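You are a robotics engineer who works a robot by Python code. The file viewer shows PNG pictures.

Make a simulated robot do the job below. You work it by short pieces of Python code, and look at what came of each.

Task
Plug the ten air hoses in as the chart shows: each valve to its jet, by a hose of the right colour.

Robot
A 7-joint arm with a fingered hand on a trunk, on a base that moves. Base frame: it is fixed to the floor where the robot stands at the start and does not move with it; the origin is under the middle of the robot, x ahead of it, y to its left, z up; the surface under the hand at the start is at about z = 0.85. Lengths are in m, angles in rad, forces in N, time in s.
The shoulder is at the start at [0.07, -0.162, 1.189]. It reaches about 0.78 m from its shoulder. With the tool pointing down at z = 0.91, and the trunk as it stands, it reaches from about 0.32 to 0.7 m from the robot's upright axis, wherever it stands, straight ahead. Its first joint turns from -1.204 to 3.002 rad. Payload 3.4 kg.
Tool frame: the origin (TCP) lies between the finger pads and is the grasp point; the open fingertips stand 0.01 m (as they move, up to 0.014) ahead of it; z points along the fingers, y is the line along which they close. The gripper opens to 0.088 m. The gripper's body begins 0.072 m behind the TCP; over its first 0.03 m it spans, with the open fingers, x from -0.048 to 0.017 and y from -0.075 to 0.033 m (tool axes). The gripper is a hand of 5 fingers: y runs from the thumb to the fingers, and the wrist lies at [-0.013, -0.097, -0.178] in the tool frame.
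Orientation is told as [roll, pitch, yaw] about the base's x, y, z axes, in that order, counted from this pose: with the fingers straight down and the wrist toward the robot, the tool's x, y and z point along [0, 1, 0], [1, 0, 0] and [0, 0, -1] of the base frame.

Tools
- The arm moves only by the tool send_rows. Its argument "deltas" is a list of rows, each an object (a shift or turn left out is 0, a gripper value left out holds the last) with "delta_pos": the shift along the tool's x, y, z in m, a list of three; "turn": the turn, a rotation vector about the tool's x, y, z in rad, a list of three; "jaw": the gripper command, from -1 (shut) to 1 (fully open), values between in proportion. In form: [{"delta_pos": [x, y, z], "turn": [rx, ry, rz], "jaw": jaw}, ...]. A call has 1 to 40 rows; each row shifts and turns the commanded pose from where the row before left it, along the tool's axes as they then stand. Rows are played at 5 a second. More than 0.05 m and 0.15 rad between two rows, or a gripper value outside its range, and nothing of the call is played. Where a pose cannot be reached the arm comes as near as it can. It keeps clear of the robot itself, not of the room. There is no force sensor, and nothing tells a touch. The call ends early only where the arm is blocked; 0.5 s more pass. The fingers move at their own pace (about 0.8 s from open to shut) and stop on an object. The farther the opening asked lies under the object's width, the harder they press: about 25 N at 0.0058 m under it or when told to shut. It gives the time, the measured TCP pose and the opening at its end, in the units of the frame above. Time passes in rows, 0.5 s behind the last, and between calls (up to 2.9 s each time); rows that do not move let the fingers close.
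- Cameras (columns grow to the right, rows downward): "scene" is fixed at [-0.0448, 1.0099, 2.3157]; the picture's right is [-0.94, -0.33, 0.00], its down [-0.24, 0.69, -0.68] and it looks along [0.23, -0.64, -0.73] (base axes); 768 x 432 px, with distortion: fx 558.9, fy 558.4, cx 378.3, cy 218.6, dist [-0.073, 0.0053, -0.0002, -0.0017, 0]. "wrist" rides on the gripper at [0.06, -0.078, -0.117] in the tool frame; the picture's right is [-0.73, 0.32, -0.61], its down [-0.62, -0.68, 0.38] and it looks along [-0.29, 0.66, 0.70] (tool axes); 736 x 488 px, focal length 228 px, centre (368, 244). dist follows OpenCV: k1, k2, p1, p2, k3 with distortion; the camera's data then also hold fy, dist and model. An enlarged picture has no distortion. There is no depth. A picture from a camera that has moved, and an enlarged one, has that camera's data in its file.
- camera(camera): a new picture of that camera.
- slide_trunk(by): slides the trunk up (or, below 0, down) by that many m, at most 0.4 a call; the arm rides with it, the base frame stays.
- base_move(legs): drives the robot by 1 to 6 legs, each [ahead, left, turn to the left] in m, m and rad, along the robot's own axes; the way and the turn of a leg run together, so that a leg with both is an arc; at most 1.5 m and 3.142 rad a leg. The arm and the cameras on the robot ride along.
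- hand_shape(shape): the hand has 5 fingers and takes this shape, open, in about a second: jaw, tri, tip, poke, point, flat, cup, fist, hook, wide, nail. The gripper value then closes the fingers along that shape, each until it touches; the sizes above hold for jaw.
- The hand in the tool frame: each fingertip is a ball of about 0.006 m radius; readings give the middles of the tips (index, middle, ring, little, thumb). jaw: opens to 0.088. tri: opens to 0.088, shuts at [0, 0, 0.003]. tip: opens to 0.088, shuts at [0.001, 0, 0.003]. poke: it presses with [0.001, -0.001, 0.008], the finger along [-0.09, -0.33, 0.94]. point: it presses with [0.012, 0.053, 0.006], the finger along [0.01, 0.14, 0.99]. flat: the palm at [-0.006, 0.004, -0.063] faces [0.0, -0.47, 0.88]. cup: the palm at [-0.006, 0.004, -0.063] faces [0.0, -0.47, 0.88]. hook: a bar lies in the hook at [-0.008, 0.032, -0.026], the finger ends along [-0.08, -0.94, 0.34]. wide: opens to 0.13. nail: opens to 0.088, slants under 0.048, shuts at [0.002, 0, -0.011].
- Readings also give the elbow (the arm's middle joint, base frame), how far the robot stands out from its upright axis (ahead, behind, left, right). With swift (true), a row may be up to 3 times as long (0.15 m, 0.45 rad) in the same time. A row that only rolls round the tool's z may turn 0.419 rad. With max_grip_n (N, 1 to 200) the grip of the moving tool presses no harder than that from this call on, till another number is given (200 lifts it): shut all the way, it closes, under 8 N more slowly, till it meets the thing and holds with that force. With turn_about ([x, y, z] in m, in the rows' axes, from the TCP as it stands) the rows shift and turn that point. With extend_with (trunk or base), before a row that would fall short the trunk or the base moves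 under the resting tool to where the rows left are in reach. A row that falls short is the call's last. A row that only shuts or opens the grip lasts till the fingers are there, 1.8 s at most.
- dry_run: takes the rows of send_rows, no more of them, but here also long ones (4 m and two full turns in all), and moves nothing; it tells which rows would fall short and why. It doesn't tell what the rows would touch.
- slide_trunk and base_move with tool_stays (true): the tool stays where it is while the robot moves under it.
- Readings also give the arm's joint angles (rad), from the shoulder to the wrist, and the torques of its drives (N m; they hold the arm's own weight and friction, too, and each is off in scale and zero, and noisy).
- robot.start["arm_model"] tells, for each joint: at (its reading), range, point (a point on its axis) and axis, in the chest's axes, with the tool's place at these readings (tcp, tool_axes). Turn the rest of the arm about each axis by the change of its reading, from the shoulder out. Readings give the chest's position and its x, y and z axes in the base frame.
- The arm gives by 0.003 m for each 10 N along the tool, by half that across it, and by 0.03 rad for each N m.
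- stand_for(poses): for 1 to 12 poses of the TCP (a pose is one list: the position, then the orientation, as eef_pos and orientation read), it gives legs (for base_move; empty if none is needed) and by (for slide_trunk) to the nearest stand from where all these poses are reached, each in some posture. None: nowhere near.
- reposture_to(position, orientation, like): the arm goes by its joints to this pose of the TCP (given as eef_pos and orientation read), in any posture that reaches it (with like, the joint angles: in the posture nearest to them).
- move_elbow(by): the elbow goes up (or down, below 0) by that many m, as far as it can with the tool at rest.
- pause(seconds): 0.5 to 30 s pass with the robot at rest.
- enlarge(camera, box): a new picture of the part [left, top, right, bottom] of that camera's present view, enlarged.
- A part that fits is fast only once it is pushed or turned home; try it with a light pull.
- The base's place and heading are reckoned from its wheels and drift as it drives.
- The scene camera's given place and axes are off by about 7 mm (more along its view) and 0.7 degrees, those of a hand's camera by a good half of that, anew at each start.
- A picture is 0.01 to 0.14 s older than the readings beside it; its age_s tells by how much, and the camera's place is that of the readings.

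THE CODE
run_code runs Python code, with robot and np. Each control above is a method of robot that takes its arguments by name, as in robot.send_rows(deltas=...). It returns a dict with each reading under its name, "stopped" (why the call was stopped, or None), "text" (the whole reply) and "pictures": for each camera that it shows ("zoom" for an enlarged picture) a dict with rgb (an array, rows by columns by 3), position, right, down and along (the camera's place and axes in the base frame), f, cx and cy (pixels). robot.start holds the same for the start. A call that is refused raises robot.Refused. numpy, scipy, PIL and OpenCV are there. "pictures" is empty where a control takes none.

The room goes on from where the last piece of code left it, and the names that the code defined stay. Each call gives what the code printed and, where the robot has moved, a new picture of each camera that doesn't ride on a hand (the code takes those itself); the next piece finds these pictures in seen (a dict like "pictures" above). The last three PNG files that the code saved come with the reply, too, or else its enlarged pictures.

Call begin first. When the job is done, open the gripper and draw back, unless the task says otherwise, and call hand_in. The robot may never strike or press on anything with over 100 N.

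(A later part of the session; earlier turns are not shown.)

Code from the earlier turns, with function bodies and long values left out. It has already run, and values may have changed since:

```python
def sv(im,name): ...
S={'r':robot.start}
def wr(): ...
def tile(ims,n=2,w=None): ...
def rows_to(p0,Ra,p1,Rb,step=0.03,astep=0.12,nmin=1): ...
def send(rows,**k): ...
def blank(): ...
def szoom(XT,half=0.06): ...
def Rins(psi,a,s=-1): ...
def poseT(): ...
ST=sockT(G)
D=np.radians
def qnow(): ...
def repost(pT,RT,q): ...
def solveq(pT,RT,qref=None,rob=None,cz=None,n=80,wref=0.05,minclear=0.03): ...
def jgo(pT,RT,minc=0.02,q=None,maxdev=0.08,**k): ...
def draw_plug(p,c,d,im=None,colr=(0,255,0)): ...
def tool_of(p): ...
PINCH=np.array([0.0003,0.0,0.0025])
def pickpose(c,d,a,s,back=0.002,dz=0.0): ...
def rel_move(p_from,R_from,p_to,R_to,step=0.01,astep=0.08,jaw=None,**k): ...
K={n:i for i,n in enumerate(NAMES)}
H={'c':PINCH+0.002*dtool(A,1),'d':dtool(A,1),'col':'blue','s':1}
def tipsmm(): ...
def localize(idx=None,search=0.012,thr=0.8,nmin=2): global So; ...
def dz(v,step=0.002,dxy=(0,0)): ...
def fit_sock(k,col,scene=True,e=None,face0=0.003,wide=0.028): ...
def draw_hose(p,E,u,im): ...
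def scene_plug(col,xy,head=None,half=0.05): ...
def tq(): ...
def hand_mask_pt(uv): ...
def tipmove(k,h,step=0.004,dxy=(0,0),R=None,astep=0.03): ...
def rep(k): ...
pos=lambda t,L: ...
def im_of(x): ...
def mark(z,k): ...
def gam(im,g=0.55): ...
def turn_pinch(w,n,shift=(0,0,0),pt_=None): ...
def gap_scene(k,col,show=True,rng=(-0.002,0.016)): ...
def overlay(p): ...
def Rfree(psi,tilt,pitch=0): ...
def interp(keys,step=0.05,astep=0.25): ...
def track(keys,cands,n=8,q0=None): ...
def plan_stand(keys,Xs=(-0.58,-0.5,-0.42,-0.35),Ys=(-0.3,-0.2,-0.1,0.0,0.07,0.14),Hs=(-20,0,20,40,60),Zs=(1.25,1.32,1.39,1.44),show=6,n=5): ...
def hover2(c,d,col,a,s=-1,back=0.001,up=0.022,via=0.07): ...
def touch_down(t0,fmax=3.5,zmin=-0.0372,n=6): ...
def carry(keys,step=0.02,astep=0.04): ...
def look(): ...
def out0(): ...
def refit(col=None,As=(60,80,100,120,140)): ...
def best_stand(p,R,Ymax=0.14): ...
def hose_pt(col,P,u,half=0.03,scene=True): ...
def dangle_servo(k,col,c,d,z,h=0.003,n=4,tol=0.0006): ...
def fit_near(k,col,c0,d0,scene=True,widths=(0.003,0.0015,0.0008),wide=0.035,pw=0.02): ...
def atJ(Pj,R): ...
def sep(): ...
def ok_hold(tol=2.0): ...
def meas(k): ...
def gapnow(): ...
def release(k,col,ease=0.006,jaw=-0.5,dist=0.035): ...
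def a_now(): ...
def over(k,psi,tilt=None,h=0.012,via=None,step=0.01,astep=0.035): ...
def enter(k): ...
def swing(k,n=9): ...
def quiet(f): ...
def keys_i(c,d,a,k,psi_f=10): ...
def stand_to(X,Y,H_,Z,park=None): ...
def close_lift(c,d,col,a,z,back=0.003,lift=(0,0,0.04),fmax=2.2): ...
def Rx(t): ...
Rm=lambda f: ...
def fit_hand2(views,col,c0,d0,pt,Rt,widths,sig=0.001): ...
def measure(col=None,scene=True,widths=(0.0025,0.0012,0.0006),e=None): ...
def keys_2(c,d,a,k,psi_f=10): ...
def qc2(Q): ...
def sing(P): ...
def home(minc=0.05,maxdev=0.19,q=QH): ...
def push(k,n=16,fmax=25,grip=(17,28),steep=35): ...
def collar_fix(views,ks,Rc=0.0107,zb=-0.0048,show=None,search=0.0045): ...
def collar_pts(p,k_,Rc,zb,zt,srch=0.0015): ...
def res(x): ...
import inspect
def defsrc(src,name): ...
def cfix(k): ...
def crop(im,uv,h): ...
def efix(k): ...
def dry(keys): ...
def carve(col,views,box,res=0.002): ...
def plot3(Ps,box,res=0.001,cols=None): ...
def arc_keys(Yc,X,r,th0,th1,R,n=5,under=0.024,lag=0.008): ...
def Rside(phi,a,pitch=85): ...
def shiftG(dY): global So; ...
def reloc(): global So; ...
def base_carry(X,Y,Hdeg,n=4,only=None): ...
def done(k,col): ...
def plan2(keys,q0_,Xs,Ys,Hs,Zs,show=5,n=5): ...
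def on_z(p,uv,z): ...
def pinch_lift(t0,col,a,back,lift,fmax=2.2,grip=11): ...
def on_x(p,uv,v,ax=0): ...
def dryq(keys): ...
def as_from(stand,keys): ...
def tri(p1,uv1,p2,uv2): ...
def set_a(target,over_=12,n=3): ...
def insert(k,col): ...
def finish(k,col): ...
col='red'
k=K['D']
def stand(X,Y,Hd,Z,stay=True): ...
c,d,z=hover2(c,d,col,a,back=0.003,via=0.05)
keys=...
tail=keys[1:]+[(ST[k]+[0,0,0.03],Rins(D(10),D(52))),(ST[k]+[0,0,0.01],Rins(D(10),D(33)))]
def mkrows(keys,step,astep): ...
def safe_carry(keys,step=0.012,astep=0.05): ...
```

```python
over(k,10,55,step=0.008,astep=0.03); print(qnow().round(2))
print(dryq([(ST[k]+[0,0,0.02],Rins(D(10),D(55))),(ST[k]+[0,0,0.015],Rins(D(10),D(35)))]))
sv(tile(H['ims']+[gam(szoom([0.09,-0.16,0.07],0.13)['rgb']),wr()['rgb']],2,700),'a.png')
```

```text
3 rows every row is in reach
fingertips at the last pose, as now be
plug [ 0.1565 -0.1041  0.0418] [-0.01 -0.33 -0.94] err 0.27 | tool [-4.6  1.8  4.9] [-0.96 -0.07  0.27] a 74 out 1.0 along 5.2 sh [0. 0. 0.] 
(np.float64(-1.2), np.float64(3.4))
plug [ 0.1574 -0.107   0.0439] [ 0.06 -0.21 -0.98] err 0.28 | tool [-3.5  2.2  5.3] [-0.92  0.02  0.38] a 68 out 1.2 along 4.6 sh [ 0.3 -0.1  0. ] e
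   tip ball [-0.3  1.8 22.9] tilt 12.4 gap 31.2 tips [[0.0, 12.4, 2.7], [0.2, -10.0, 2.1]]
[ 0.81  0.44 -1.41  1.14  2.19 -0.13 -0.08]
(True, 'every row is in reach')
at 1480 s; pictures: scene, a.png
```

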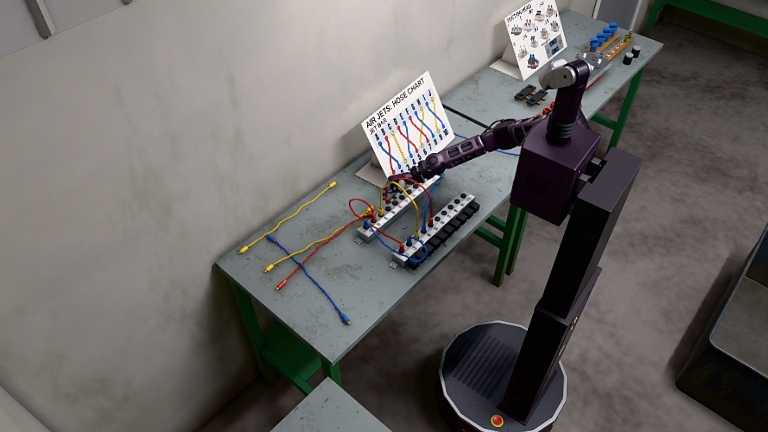

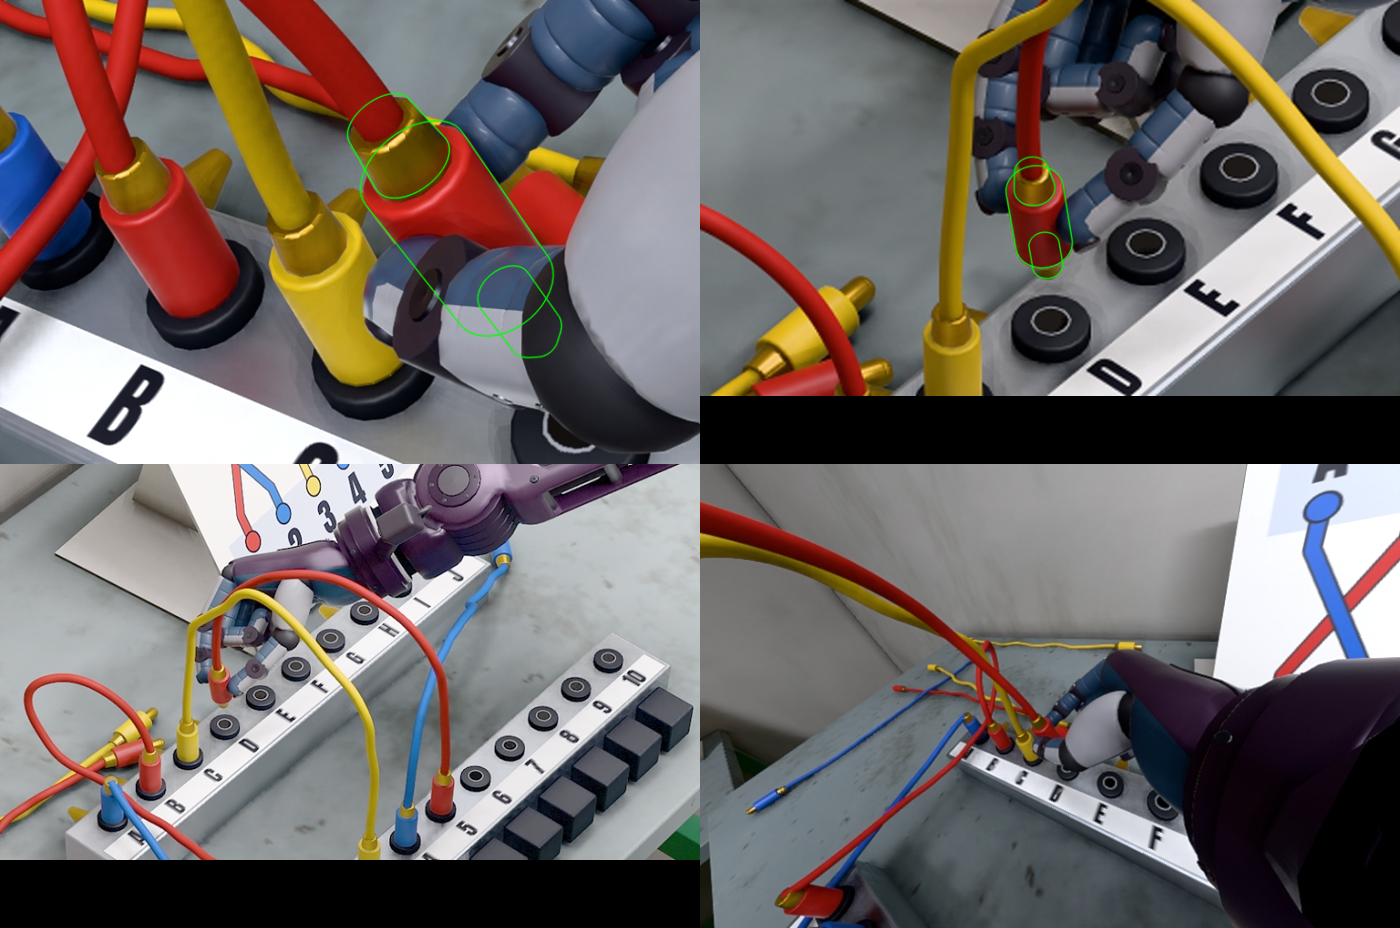

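```python
ok=insert(k,col); print(ok,qnow().round(2))
if ok: finish(k,col)
else: sv(tile(H['ims'],2,700),'a.png')
```

```text
plug [ 0.1578 -0.1096  0.0288] [ 0.05 -0.21 -0.98] err 0.27 | tool [-3.5  2.1  5.2] [-0.92  0.01  0.38] a 67 out 1.0 along 4.6 sh [ 0.3 -0.1  0.2] e
   tip ball [ 0.  -0.8  7.8] tilt 12.3 gap 16.1 tips [[0.0, 12.4, 2.7], [0.2, -10.0, 2.1]]
plug [ 0.1577 -0.1087  0.0228] [ 0.01 -0.23 -0.97] err 0.27 | tool [-3.1  2.4  5.5] [-0.93 -0.04  0.37] a 68 out 1.6 along 4.2 sh [ 0.4 -0.1  0.1] e
   tip ball [-1.1 -0.3  1.9] tilt 13.1 gap 10.2 tips [[0.5, 14.0, 2.8], [1.5, -10.0, 1.9]]
fz 0.6
plug [ 0.1585 -0.1082  0.0221] [ 0.02 -0.2  -0.98] err 0.27 | tool [-2.5  1.4  4.9] [-0.92 -0.01  0.39] a 67 out 1.1 along 3.5 sh [ 0.2 -0.3  0.1] e
   tip ball [0.1 0.6 1.1] tilt 11.9 gap 9.4 tips [[1.1, 11.7, 3.1], [0.8, -10.9, 2.5]]
fz 0.6
plug [ 0.1584 -0.1082  0.0221] [ 0.03 -0.21 -0.98] err 0.27 | tool [-2.1  1.4  4.6] [-0.92 -0.01  0.39] a 67 out 1.0 along 3.0 sh [ 0.2 -0.4  0.1] e
   tip ball [0.1 0.6 1. ] tilt 11.9 gap 9.3 tips [[1.1, 11.7, 3.1], [0.8, -10.9, 2.5]]
fz 3.0
plug [ 0.1588 -0.1108  0.0216] [ 0.02 -0.11 -0.99] err 0.27 | tool [-2.4  1.9  5.2] [-0.88 -0.01  0.48] a 61 out 1.1 along 3.7 sh [ 0.3 -0.2 -0.1] e
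   tip ball [0.2 0.1 0.2] tilt 6.2 gap 8.6 tips [[-0.3, 12.0, 3.8], [0.3, -9.4, 1.3]]
fz 3.5
plug [ 0.1588 -0.1133  0.0213] [ 0.02 -0.02 -1.  ] err 0.28 | tool [-2.   2.   5.5] [-0.83  0.01  0.55] a 56 out 1.2 along 3.6 sh [ 0.3 -0.1 -0.1] e
   tip ball [ 0.3 -0.4 -0.2] tilt 1.4 gap 8.3 tips [[0.6, 12.3, 2.7], [0.3, -9.4, 1.3]]
fz 3.7
   gap 7.8 top [-0.3  0.8] [ 0.012 -0.034] out 2.1 along 3.2 fz 2.1 tcp z 0.0243 hand 55 err 0.29
   gap 6.3 top [0.7 1.1] [-0.03  -0.041] out 2.9 along 3.0 fz -0.1 tcp z 0.0231 hand 49 err 0.29
   gap 5.7 top [0.5 1.3] [-0.027 -0.045] out 3.8 along 2.7 fz 2.9 tcp z 0.0223 hand 44 err 0.28
   gap 5.6 top [0.7 1.4] [-0.039 -0.042] out 4.1 along 2.0 fz 3.9 tcp z 0.0221 hand 38 err 0.27
   gap 5.3 top [0.7 0.4] [-0.041  0.001] out 4.4 along 1.9 fz 6.3 tcp z 0.0217 hand 35 err 0.28
   gap 4.8 top [ 0.3 -0.4] [-0.026  0.036] out 4.5 along 1.8 fz 7.7 tcp z 0.0198 hand 35 err 0.28
   gap 4.1 top [-0.2 -0.3] [-0.007  0.032] out 4.1 along 1.9 fz 8.6 tcp z 0.0199 hand 35 err 0.28
fingers off
False [ 1.31  0.25 -2.38  1.21  2.61  0.3   0.09]
at 1494 s; pictures: scene, a.png
```

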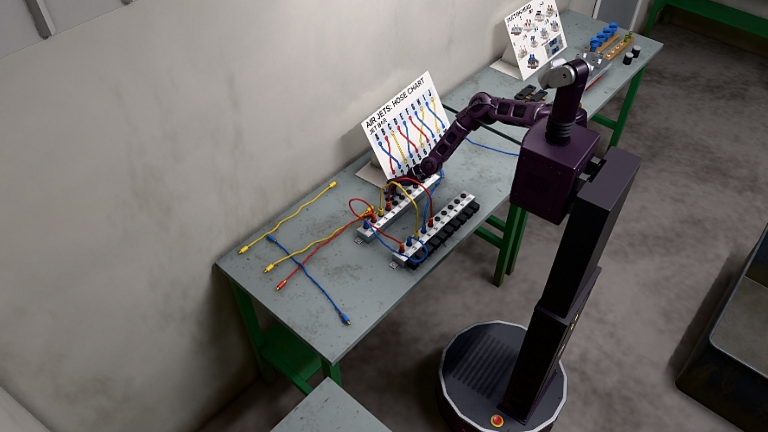

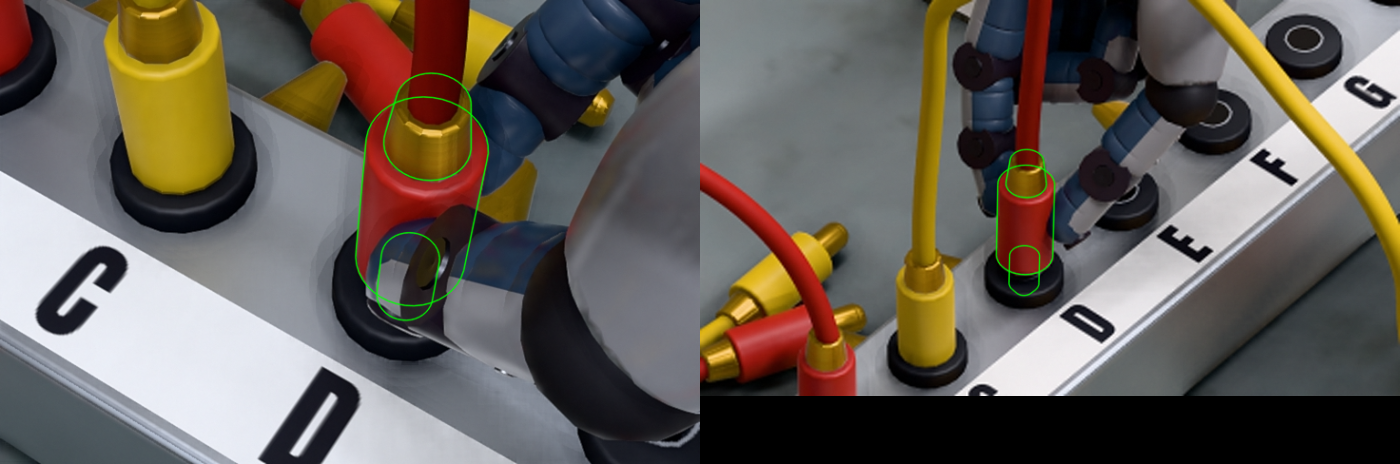

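```python
print(tipsmm())
send([{'jaw':-0.5},{}],max_grip_n=11); dz(0.002)
e=efix(k); g,c,d,im,vs=fit_sock(k,col,e=e,face0=0.004)
pt,Rt=tool_of(vs[0]); print(pt.round(4),(Rt.T@(c-pt)*1000).round(1),PINCH)
sv(tile(im,2,700),'a.png')
```

```text
[[2.8, 0.1, 0.2], [-7.7, -1.1, -49.3], [-4.5, 7.7, -5.2]]
D gap 4.3 mm tilt [ 1.2 -3. ] xy [-0.2  0.3] fit 0.30
[ 0.1562 -0.1193  0.0162] [6.2 3.4 3. ] [0.0003 0.     0.0025]
at 1497 s; pictures: scene, a.png
```

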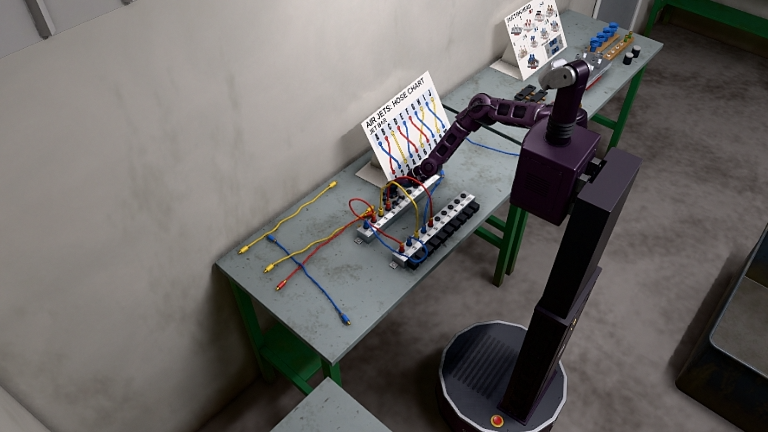

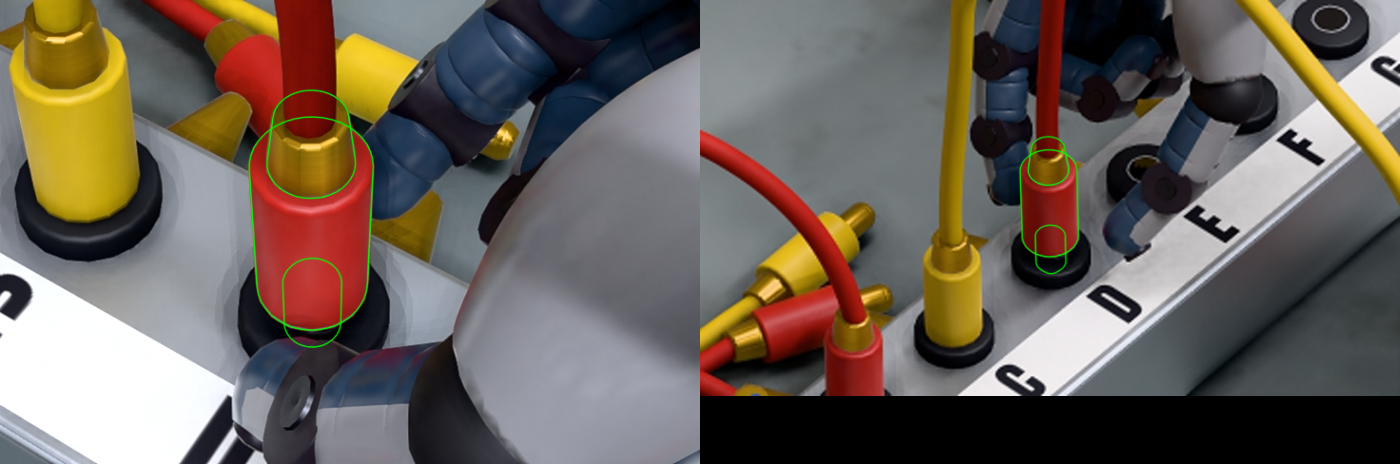

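```python
def regrip(k,col,along=0.004,face0=0.004):
    for i in range(2):
        g,c,d,im,vs=fit_sock(k,col,e=efix(k),face0=face0); pt,Rt=tool_of(vs[0]); face0=g
        n=np.cross(Rt[:,1],d); n*=np.sign(n@Rt[:,2]); tgt=c-along*d+0.0005*n-Rt@PINCH
        if np.linalg.norm(tgt-pt)<0.001: break
        rel_move(pt,Rt,tgt,Rt,step=0.003)
    S['t0']=tq(); send([{'jaw':-1},{}],max_grip_n=11); print(tipsmm())
    pt,Rt=poseT(); H.update(col=col,s=-1,c=PINCH+along*(Rt.T@d),d=Rt.T@d); meas(k)
regrip(k,col)
ok=push(k); print(ok,qnow().round(2))
if ok: finish(k,col)
else: sv(tile(H['ims'],2,700),'a.png')
```

```text
D gap 4.3 mm tilt [ 1.2 -3. ] xy [-0.2  0.3] fit 0.30
D gap 4.6 mm tilt [ 1.5 -2.7] xy [-0.2  0.5] fit 0.26
[[1.1, 9.2, 3.5], [-8.6, -3.1, -46.2], [0.3, -13.8, 2.0]]
plug [ 0.1581 -0.1117  0.0179] [ 0.02 -0.04 -1.  ] err 0.30 | tool [-3.1 -0.2  5.5] [-0.61  0.02  0.79] a 37 out -0.9 along 4.5 sh [ 0.  -0.4  0.1] e
   tip ball [-0.3  0.6 -3.6] tilt 2.9 gap 4.9 tips [[1.1, 9.2, 3.5], [0.3, -13.8, 2.0]]
   gap 4.9 top [-0.2  1. ] [-0.004 -0.023] out -0.5 along 4.2 fz -0.0 tcp z 0.0238 hand 35 err 0.28
   gap 4.8 top [ 1.  -0.1] [-0.054  0.03 ] out -1.8 along 3.7 fz 5.3 tcp z 0.0230 hand 35 err 0.29
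   gap 4.6 top [ 0.9 -0.1] [-0.051  0.025] out -1.9 along 3.5 fz 7.6 tcp z 0.0227 hand 35 err 0.29
   gap 4.7 top [0.7 0.3] [-0.042  0.014] out -1.9 along 3.0 fz 12.3 tcp z 0.0214 hand 35 err 0.29
   gap 4.6 top [0.5 0.6] [-0.033  0.   ] out -1.9 along 2.6 fz 14.4 tcp z 0.0209 hand 35 err 0.30
   gap 3.9 top [0.3 0.4] [-0.025  0.004] out -1.9 along 2.6 fz 17.6 tcp z 0.0211 hand 35 err 0.31
   gap 3.7 top [0.  0.2] [-0.017  0.012] out -2.1 along 2.5 fz 19.3 tcp z 0.0208 hand 35 err 0.31
   gap 0.2 top [-0.6 -0.2] [0.011 0.027] out -2.6 along 3.1 fz 16.2 tcp z 0.0164 hand 35 err 0.33
True [ 1.31  0.23 -2.38  1.2   2.62  0.3   0.09]
fz 5.4
D gap -0.4 mm tilt [1.  2.2] xy [-0.2 -0.3] fit 0.33
D collar gap 0.1 score 0.69 dx 1
at 1512 s; pictures: scene, a.png
```

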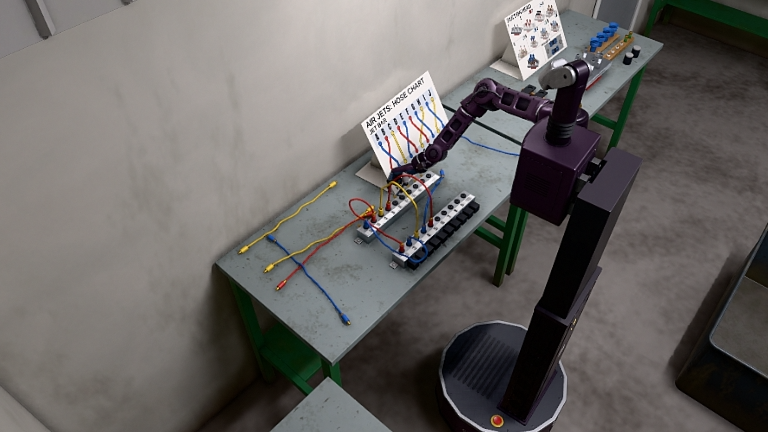

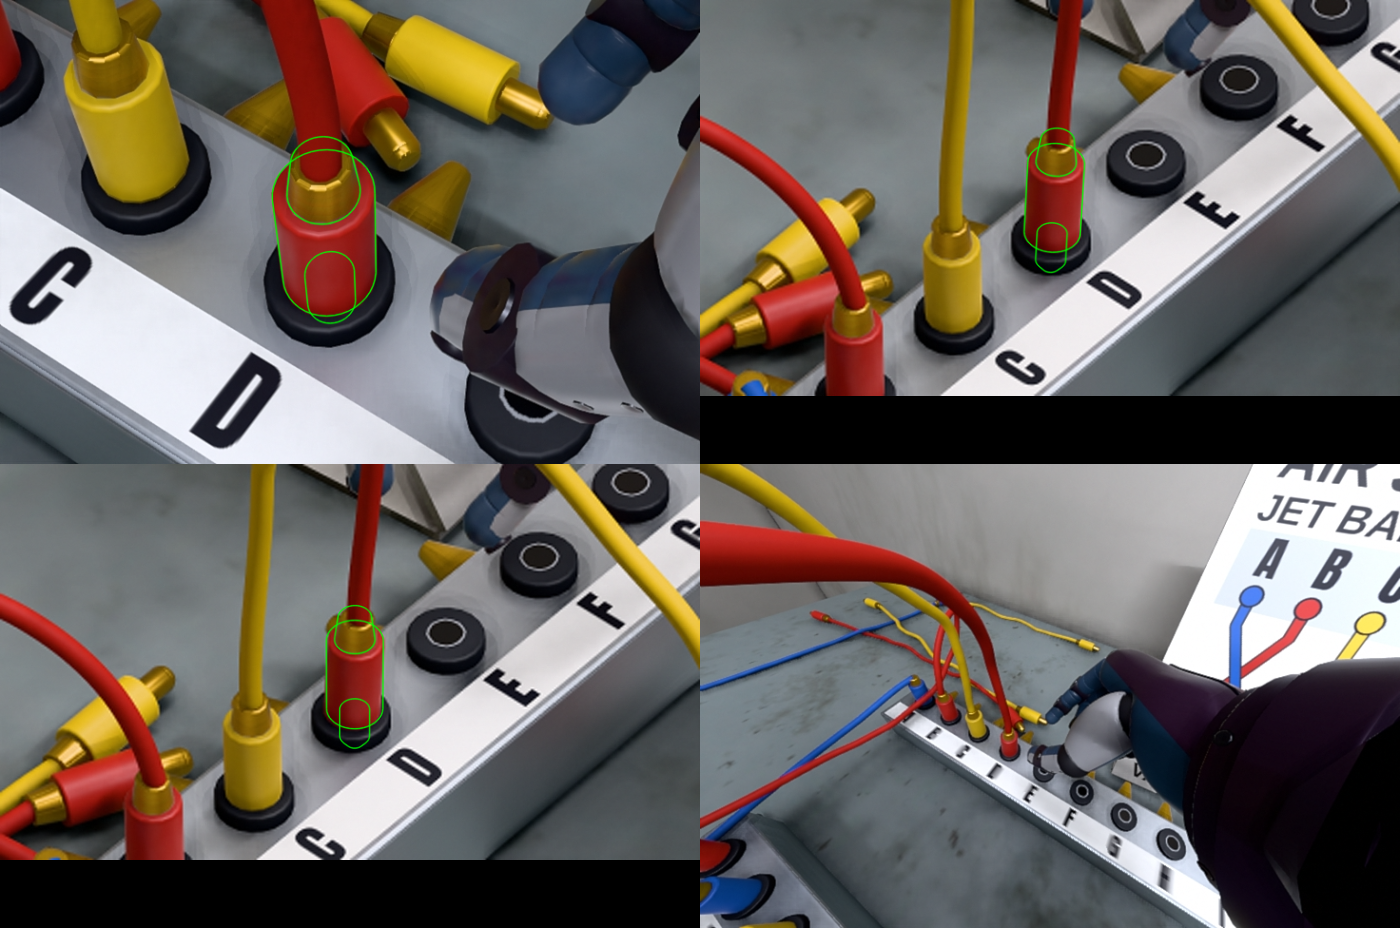

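```python
done(k,'red')
src=inspect.getsource(push).replace("        if g2<0.0006","        o_=1000*(H['c']-PINCH)@(-np.cross(H['d'],[0,1.,0])/np.linalg.norm(np.cross(H['d'],[0,1.,0])))\n        if abs(o_)>3.2 and 0.003<g2<0.0061 and not S.get('rg'):\n            S['rg']=True; print('regrip'); dz(0.0015); send([{'jaw':-0.5},{}],max_grip_n=11); regrip(k,H['col'],face0=g2); send([{'jaw':-1}],max_grip_n=grip[1]); continue\n        if g2<0.0006").replace("snapped=False","snapped=False; S['rg']=False").replace("n=16","n=22")
defsrc(src,'push')
col='blue'; k=K['E']
c,d,hs=scene_plug(col,(0.15,-0.415),D(-44))
a=D(66); pg,Rg=pickpose(c,d,a,-1,0.003)
pt,Rt=poseT()
keys=[(pt+[0,-0.08,0.04],None),([0.14,-0.38,0.1],Rins(D(30),D(10))),(pg+[0,0,0.05],Rg)]
kE=[([0.15,-0.39,0.04],Rins(D(35),D(5))),([0.15,-0.31,0.12],Rins(D(18),D(30))),([0.158,-0.19,0.16],Rins(D(10),D(50))),([0.16,-0.152,0.15],Rins(D(10),D(52))),(ST[k]+[0,0,0.03],Rins(D(10),D(52))),(ST[k]+[0,0,0.01],Rins(D(10),D(33)))]
print(dryq(keys+[(pg,Rg)]+kE))
st,qs=plan_stand([(pg,Rg)]+kE,Xs=(-0.5,-0.44,-0.38),Ys=(-0.3,-0.2,-0.1),Hs=(-10,5,20,35),Zs=(1.28,1.36,1.43))
blank()
```

```text
scene plug [ 0.1499 -0.4148 -0.0381] [ 0.719 -0.695  0.   ] 0.29
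(True, 'every row is in reach')
here [0.49 0.74 0.48 2.35]
[-0.38 -0.2 ] -10 1.28 score 0.47 worst 0.25 [ 0.95  0.68 -1.51  1.5   0.57 -0.56  0.12] [ 0.96  0.23 -1.44  1.29  0.88 -0.56  1.  ]
[-0.38 -0.2 ] 5 1.36 score 0.48 worst 0.28 [ 0.56  0.84 -1.22  1.37  0.32 -0.39  0.26] [ 0.69  0.44 -1.19  1.24  0.76 -0.44  0.93]
[-0.39 -0.19] 5 1.36 score 0.48 worst 0.28 [ 0.56  0.83 -1.18  1.31  0.43 -0.36  0.12] [ 0.67  0.43 -1.12  1.2   0.85 -0.45  0.78]
[-0.39 -0.19] 5 1.36 score 0.49 worst 0.29 [ 0.58  0.84 -1.21  1.34  0.41 -0.37  0.17] [ 0.7   0.45 -1.18  1.22  0.84 -0.44  0.86]
[-0.38 -0.3 ] 5 1.36 score 0.50 worst 0.32 [ 0.62  0.66 -1.3   1.42  0.14 -0.61  0.45] [ 0.76  0.18 -1.28  1.05  0.56 -0.46  1.17]
[-0.38 -0.3 ] 20 1.43 score 0.54 worst 0.36 [ 0.28  0.71 -0.97  1.22 -0.13 -0.42  0.64] [ 0.59  0.34 -1.12  0.93  0.41 -0.26  1.27]
at 1512 s; pictures: scene, n.png
```

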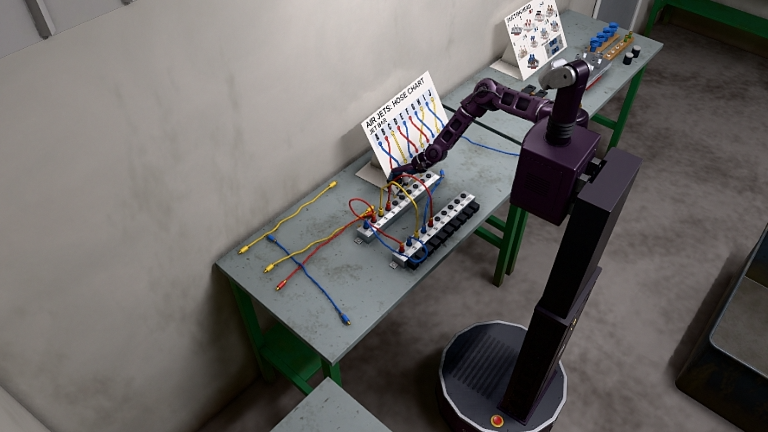

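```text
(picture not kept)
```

```python
safe_carry([keys[0],([0.1,-0.42,0.14],Rins(D(30),D(5)))],step=0.02,astep=0.1); print(qnow().round(2))
def repost(p_,R_,qref):
    qq=solveq(np.array(p_,float),R_,qref=np.array(qref,float),wref=1.0)[0]; print('to',qq.round(2)); jgo(np.array(p_,float),R_,q=qq,maxdev=0.12); print(qnow().round(2))
repost([0.13,-0.42,0.11],Rg,[0.6,1.0,-1.2,1.7,0.4,-0.5,0.2])
send([{'jaw':-0.52}],max_grip_n=11); quiet(localize)
c,d,z=hover2(c,d,col,a,back=0.003,via=0.06)
sv(tile([draw_plug(z,c,d),gam(szoom(c+[0,0,0.02],0.06)['rgb'])],2),'a.png')
```

```text
Traceback (most recent call last):
  File "code274", line 1, in <module>
    safe_carry([keys[0],([0.1,-0.42,0.14],Rins(D(30),D(5)))],step=0.02,astep=0.1); print(qnow().round(2))
    ~~~~~~~~~~^^^^^^^^^^^^^^^^^^^^^^^^^^^^^^^^^^^^^^^^^^^^^^^^^^^^^^^^^^^^^^^^^^^
  File "code268", line 10, in safe_carry
    if 'every row is in reach' not in t: raise RuntimeError('part %d: '%(i//40)+t[:250])
                                         ^^^^^^^^^^^^^^^^^^^^^^^^^^^^^^^^^^^^^^^^^^^^^^^
RuntimeError: part 0: would fall short: row 12, 13, 14, 15, 16 (row 12: joint 3, 5 at its end (1 is at the shoulder); short by 0.019 m and 0.07 rad; another posture of the arm reaches the last pose; with extend_with the robot looks for a place from which the rows are in r
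at 1512 s; pictures: scene
```

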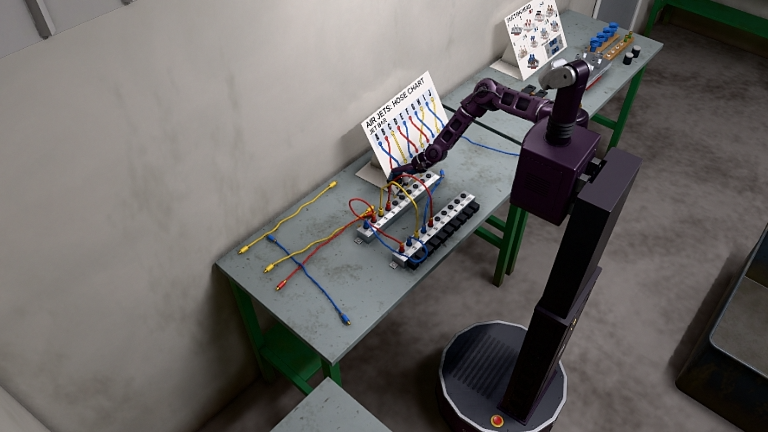

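```python
safe_carry([keys[0],([0.13,-0.36,0.14],Rins(D(20),D(40)))],step=0.02,astep=0.1); print(qnow().round(2))
def repost(p_,R_,qref):
    qq=solveq(np.array(p_,float),R_,qref=np.array(qref,float),wref=1.0)[0]; print('to',qq.round(2)); jgo(np.array(p_,float),R_,q=qq,maxdev=0.12); print(qnow().round(2))
repost([0.13,-0.43,0.13],Rins(D(30),D(5)),[0.6,1.0,-1.2,1.7,0.4,-0.5,0.2])
send([{'jaw':-0.52}],max_grip_n=11); quiet(localize)
c,d,z=hover2(c,d,col,a,back=0.003,via=0.06)
sv(tile([draw_plug(z,c,d),gam(szoom(c+[0,0,0.02],0.06)['rgb'])],2),'a.png')
```

```text
[ 1.14  1.11 -1.65  1.49  2.45 -0.49 -0.4 ]
to [ 0.76  1.17 -1.05  1.66  1.35 -0.72 -0.01]
jgo q [ 0.76  1.17 -1.05  1.66  1.35 -0.72 -0.01] margin 0.69 dev 0.024 clear ('jet', 0.122)
[ 0.74  1.16 -1.01  1.67  1.34 -0.74 -0.01]
plug [ 0.15   -0.4159 -0.0381] [ 0.717 -0.697  0.   ] 0.19 q [ 0.5   0.87 -1.06  1.45  0.44 -0.46  0.07]
at 1519 s; pictures: scene, a.png
```

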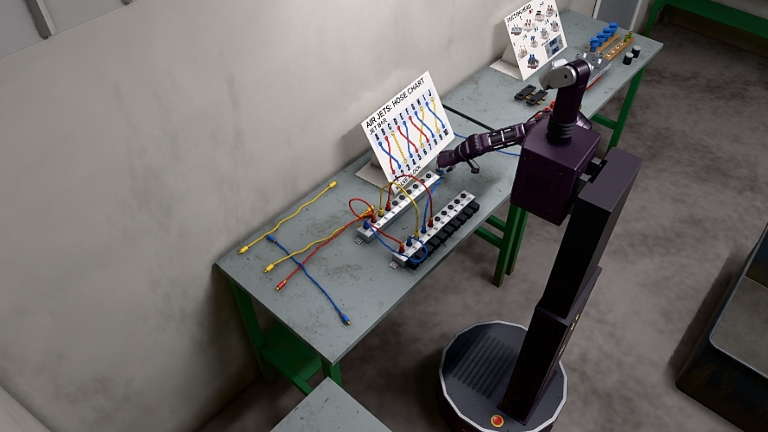

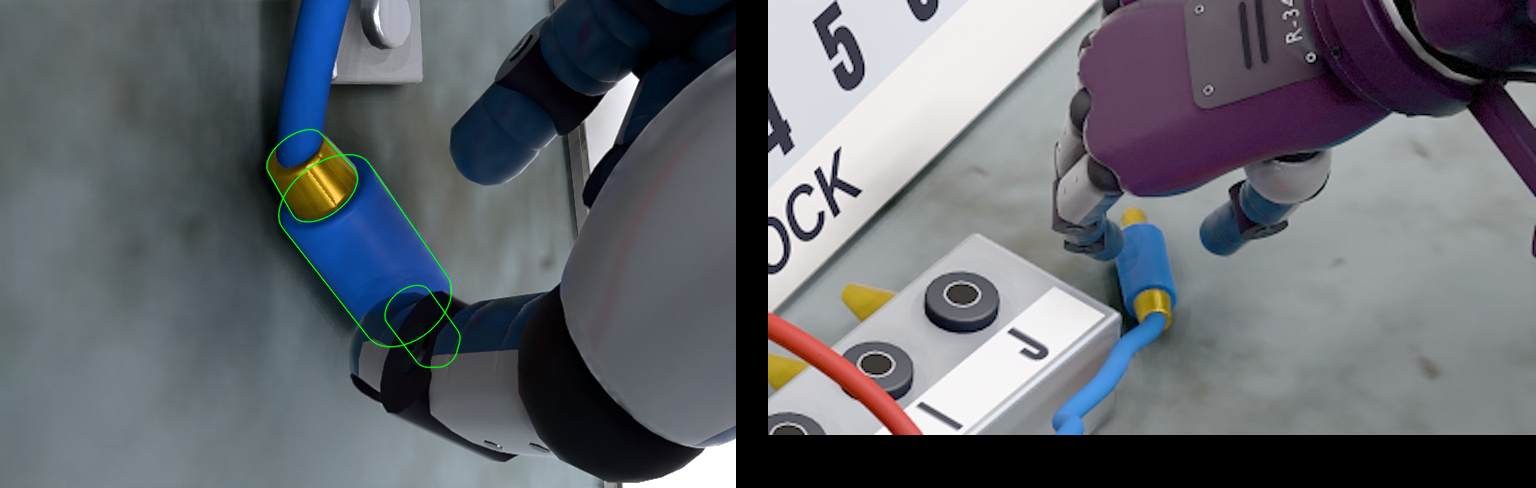

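```python
close_lift(c,d,col,a,z,lift=(-0.002,0.0,0.03))
sv(tile([H['ims'][0],gam(szoom(poseT()[0],0.07)['rgb'])],2),'a.png')
```

```text
z -0.0319 fz 0.3
 z -0.0320 fz 1.6
 z -0.0351 fz 1.2
 z -0.0355 fz 5.8
 eased 4.1
[[0.0, 11.7, 3.7], [-7.6, -2.9, -39.6], [0.3, -11.7, 3.5]]
plug [ 0.1488 -0.4151 -0.0056] [ 0.73 -0.69 -0.01] err 0.38 | tool [-2.7  0.   5. ] [-0.91  0.02  0.41] a 65 out 1.0 along 3.8 sh [0. 0. 0.] 
(np.float64(1.0), np.float64(3.8))
at 1526 s; pictures: scene, a.png
```

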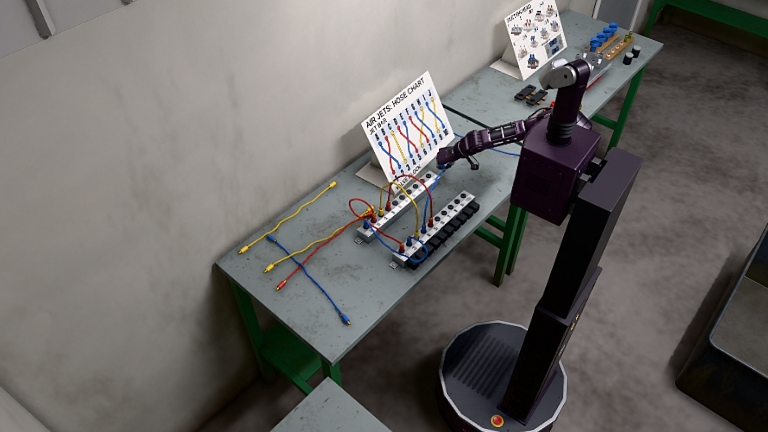

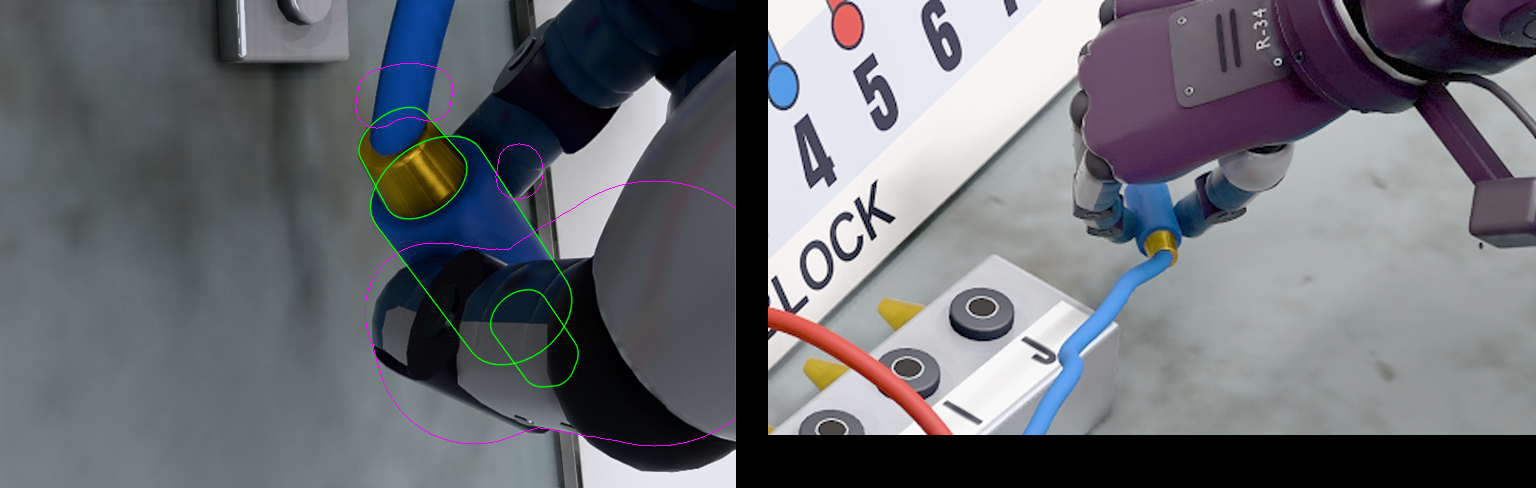

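```python
send([{'jaw':-1}],max_grip_n=14)
kE=[([0.148,-0.40,0.04],Rins(D(40),D(-5))),([0.155,-0.31,0.11],Rins(D(22),D(28))),([0.165,-0.2,0.13],Rins(D(10),D(50))),([0.162,-0.152,0.12],Rins(D(10),D(53)))]
safe_carry(kE[:2]); look(); safe_carry(kE[2:]); refit(As=(45,60,80,95)); print(qnow().round(2))
sv(tile([gam(szoom([0.09,-0.18,0.09],0.13)['rgb']),H['ims'][0],wr()['rgb']],2),'a.png')
```

```text
plug [ 0.1559 -0.308   0.1039] [ 0.22 -0.58 -0.78] err 0.37 | tool [-2.7  0.5  5. ] [-0.92 -0.02  0.4 ] a 66 out 1.1 along 3.8 sh [0. 0. 0.] 
plug [ 0.1608 -0.1514  0.1163] [ 0.02 -0.22 -0.98] err 0.30 | tool [-3.   0.7  5.3] [-0.91 -0.02  0.41] a 66 out 1.2 along 4.1 sh [0. 0. 0.] 
(np.float64(0.4), np.float64(3.2))
[ 0.73  0.61 -1.07  1.46  1.31 -0.42  0.69]
at 1535 s; pictures: scene, a.png
```

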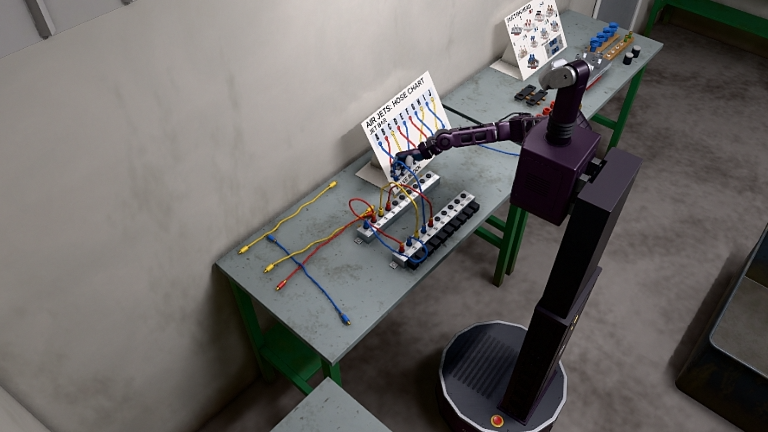

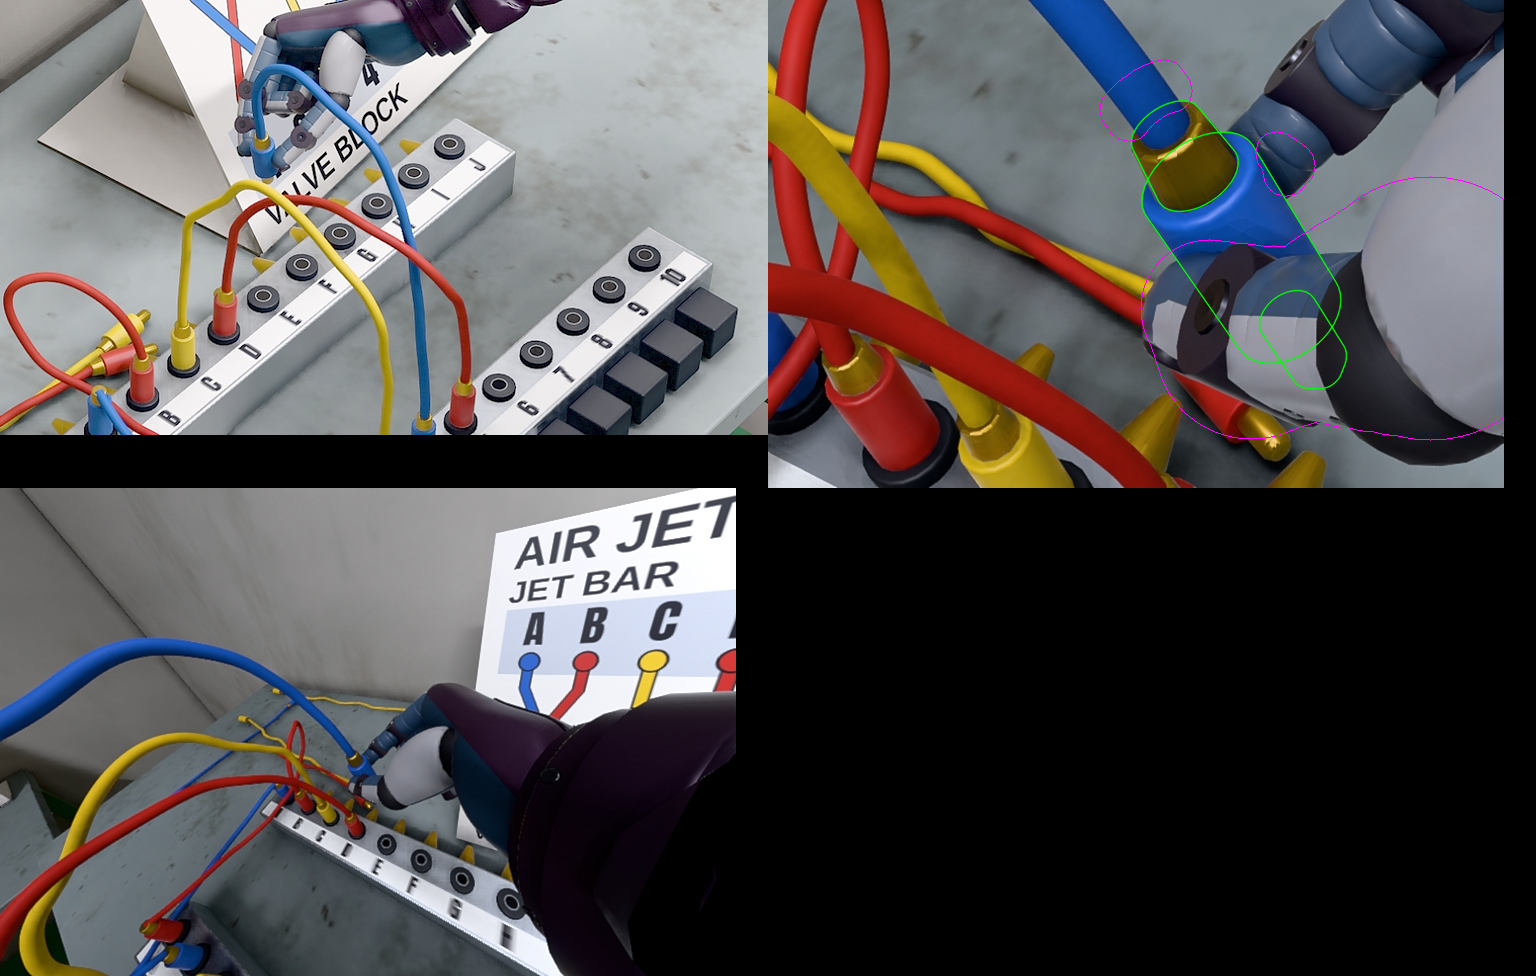

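```python
over(k,10,55,step=0.008,astep=0.03); print(qnow().round(2))
ims0=H['ims']; sv(tile(ims0,2,700),'b.png')
tilt=np.degrees(np.arccos(-H['dw'][2]))
ok=insert(k,col) if tilt<35 else False
print(ok,qnow().round(2))
if ok: finish(k,col)
else: sv(tile(H['ims'],2,700),'a.png')
```

```text
3 rows every row is in reach
fingertips at the last pose, as now be
plug [ 0.1592 -0.1499  0.047 ] [-0.   -0.19 -0.98] err 0.31 | tool [-2.4  0.1  3.9] [-0.91 -0.04  0.41] a 66 out 0.2 along 3.0 sh [0. 0. 0.] 
(np.float64(0.1), np.float64(2.9))
plug [ 0.1607 -0.1508  0.0452] [ 0.   -0.17 -0.98] err 0.36 | tool [-2.7  1.1  5.3] [-0.91 -0.03  0.42] a 65 out 1.3 along 3.9 sh [ 0.1 -0.4  0.3] e
   tip ball [ 1.8 -3.6 24. ] tilt 10.0 gap 32.4 tips [[-0.1, 11.0, 3.7], [0.4, -11.2, 2.5]]
[ 0.59  0.45 -0.93  1.16  1.73 -0.41  0.05]
plug [ 0.1587 -0.1477  0.0293] [-0.01 -0.15 -0.99] err 0.35 | tool [-2.5  0.9  5.6] [-0.89 -0.04  0.45] a 63 out 1.5 along 3.9 sh [ 0.  -0.2 -0.1] e
   tip ball [-0.4  0.2  8.1] tilt 8.4 gap 16.5 tips [[-0.1, 11.0, 3.7], [0.4, -11.2, 2.5]]
plug [ 0.1589 -0.1474  0.0224] [ 0.   -0.16 -0.99] err 0.37 | tool [-2.7  0.9  5.6] [-0.9  -0.03  0.44] a 64 out 1.5 along 4.0 sh [ 0.1 -0.1 -0.3] e
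   tip ball [0.1 0.2 1.2] tilt 9.1 gap 9.6 tips [[1.1, 10.5, 4.0], [0.3, -10.8, 1.7]]
fz 0.8
plug [ 0.1591 -0.1473  0.0216] [ 0.01 -0.17 -0.99] err 0.38 | tool [-2.1  1.1  5.2] [-0.9  -0.03  0.43] a 65 out 1.4 along 3.3 sh [ 0.2 -0.1 -0.3] e
   tip ball [0.3 0.1 0.4] tilt 9.6 gap 8.8 tips [[1.1, 10.5, 4.0], [1.1, -10.1, 1.2]]
fz 3.6
plug [ 0.1592 -0.15    0.0214] [ 0.   -0.06 -1.  ] err 0.39 | tool [-2.1  1.1  5.6] [-0.86 -0.01  0.52] a 59 out 1.4 along 3.6 sh [ 0.2  0.1 -0.3] e
   tip ball [ 0.4 -0.4 -0.1] tilt 3.6 gap 8.4 tips [[1.1, 10.5, 4.0], [1.1, -10.1, 1.2]]
fz 3.9
   gap 7.9 top [0.4 0.5] [-0.002 -0.041] out 1.5 along 3.2 fz 1.8 tcp z 0.0248 hand 55 err 0.40
   gap 7.5 top [ 0.7 -0.5] [-0.017  0.001] out 1.1 along 3.0 fz 4.8 tcp z 0.0244 hand 49 err 0.42
   gap 6.4 top [0.2 1.1] [-0.002 -0.046] out 0.9 along 2.6 fz 4.4 tcp z 0.0233 hand 43 err 0.42
   gap 6.1 top [0.3 0.5] [-0.008 -0.025] out 1.0 along 2.4 fz 5.6 tcp z 0.0225 hand 37 err 0.42
   gap 5.7 top [-0.1  0.6] [ 0.007 -0.027] out 1.0 along 2.1 fz 8.2 tcp z 0.0228 hand 35 err 0.41
   gap 5.3 top [0.1 0.1] [ 0.004 -0.008] out 1.1 along 2.3 fz 10.3 tcp z 0.0224 hand 35 err 0.41
   gap 4.7 top [ 0.1 -0.2] [-0.002  0.011] out 1.2 along 1.8 fz 12.2 tcp z 0.0216 hand 35 err 0.41
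   gap 4.4 top [ 0.3 -0.4] [-0.006  0.008] out 1.3 along 2.1 fz 12.6 tcp z 0.0214 hand 35 err 0.41
   gap 3.7 top [-0.2  0.5] [ 0.013 -0.025] out 1.3 along 1.7 fz 15.0 tcp z 0.0193 hand 35 err 0.41
   gap 3.5 top [0.1 0.2] [ 0.002 -0.016] out 1.4 along 1.6 fz 17.2 tcp z 0.0199 hand 35 err 0.41
   gap -0.0 top [-0.3 -0.4] [0.012 0.012] out 1.5 along 2.2 fz 14.8 tcp z 0.0165 hand 35 err 0.40
True [ 0.66  0.45 -1.1   1.24  0.86 -0.44  0.79]
fz 4.8
E gap -0.7 mm tilt [1.6 0.9] xy [-0.1 -0.1] fit 0.39
E collar gap -0.2 score 0.67 dx 1
at 1555 s; pictures: scene, b.png, a.png
```

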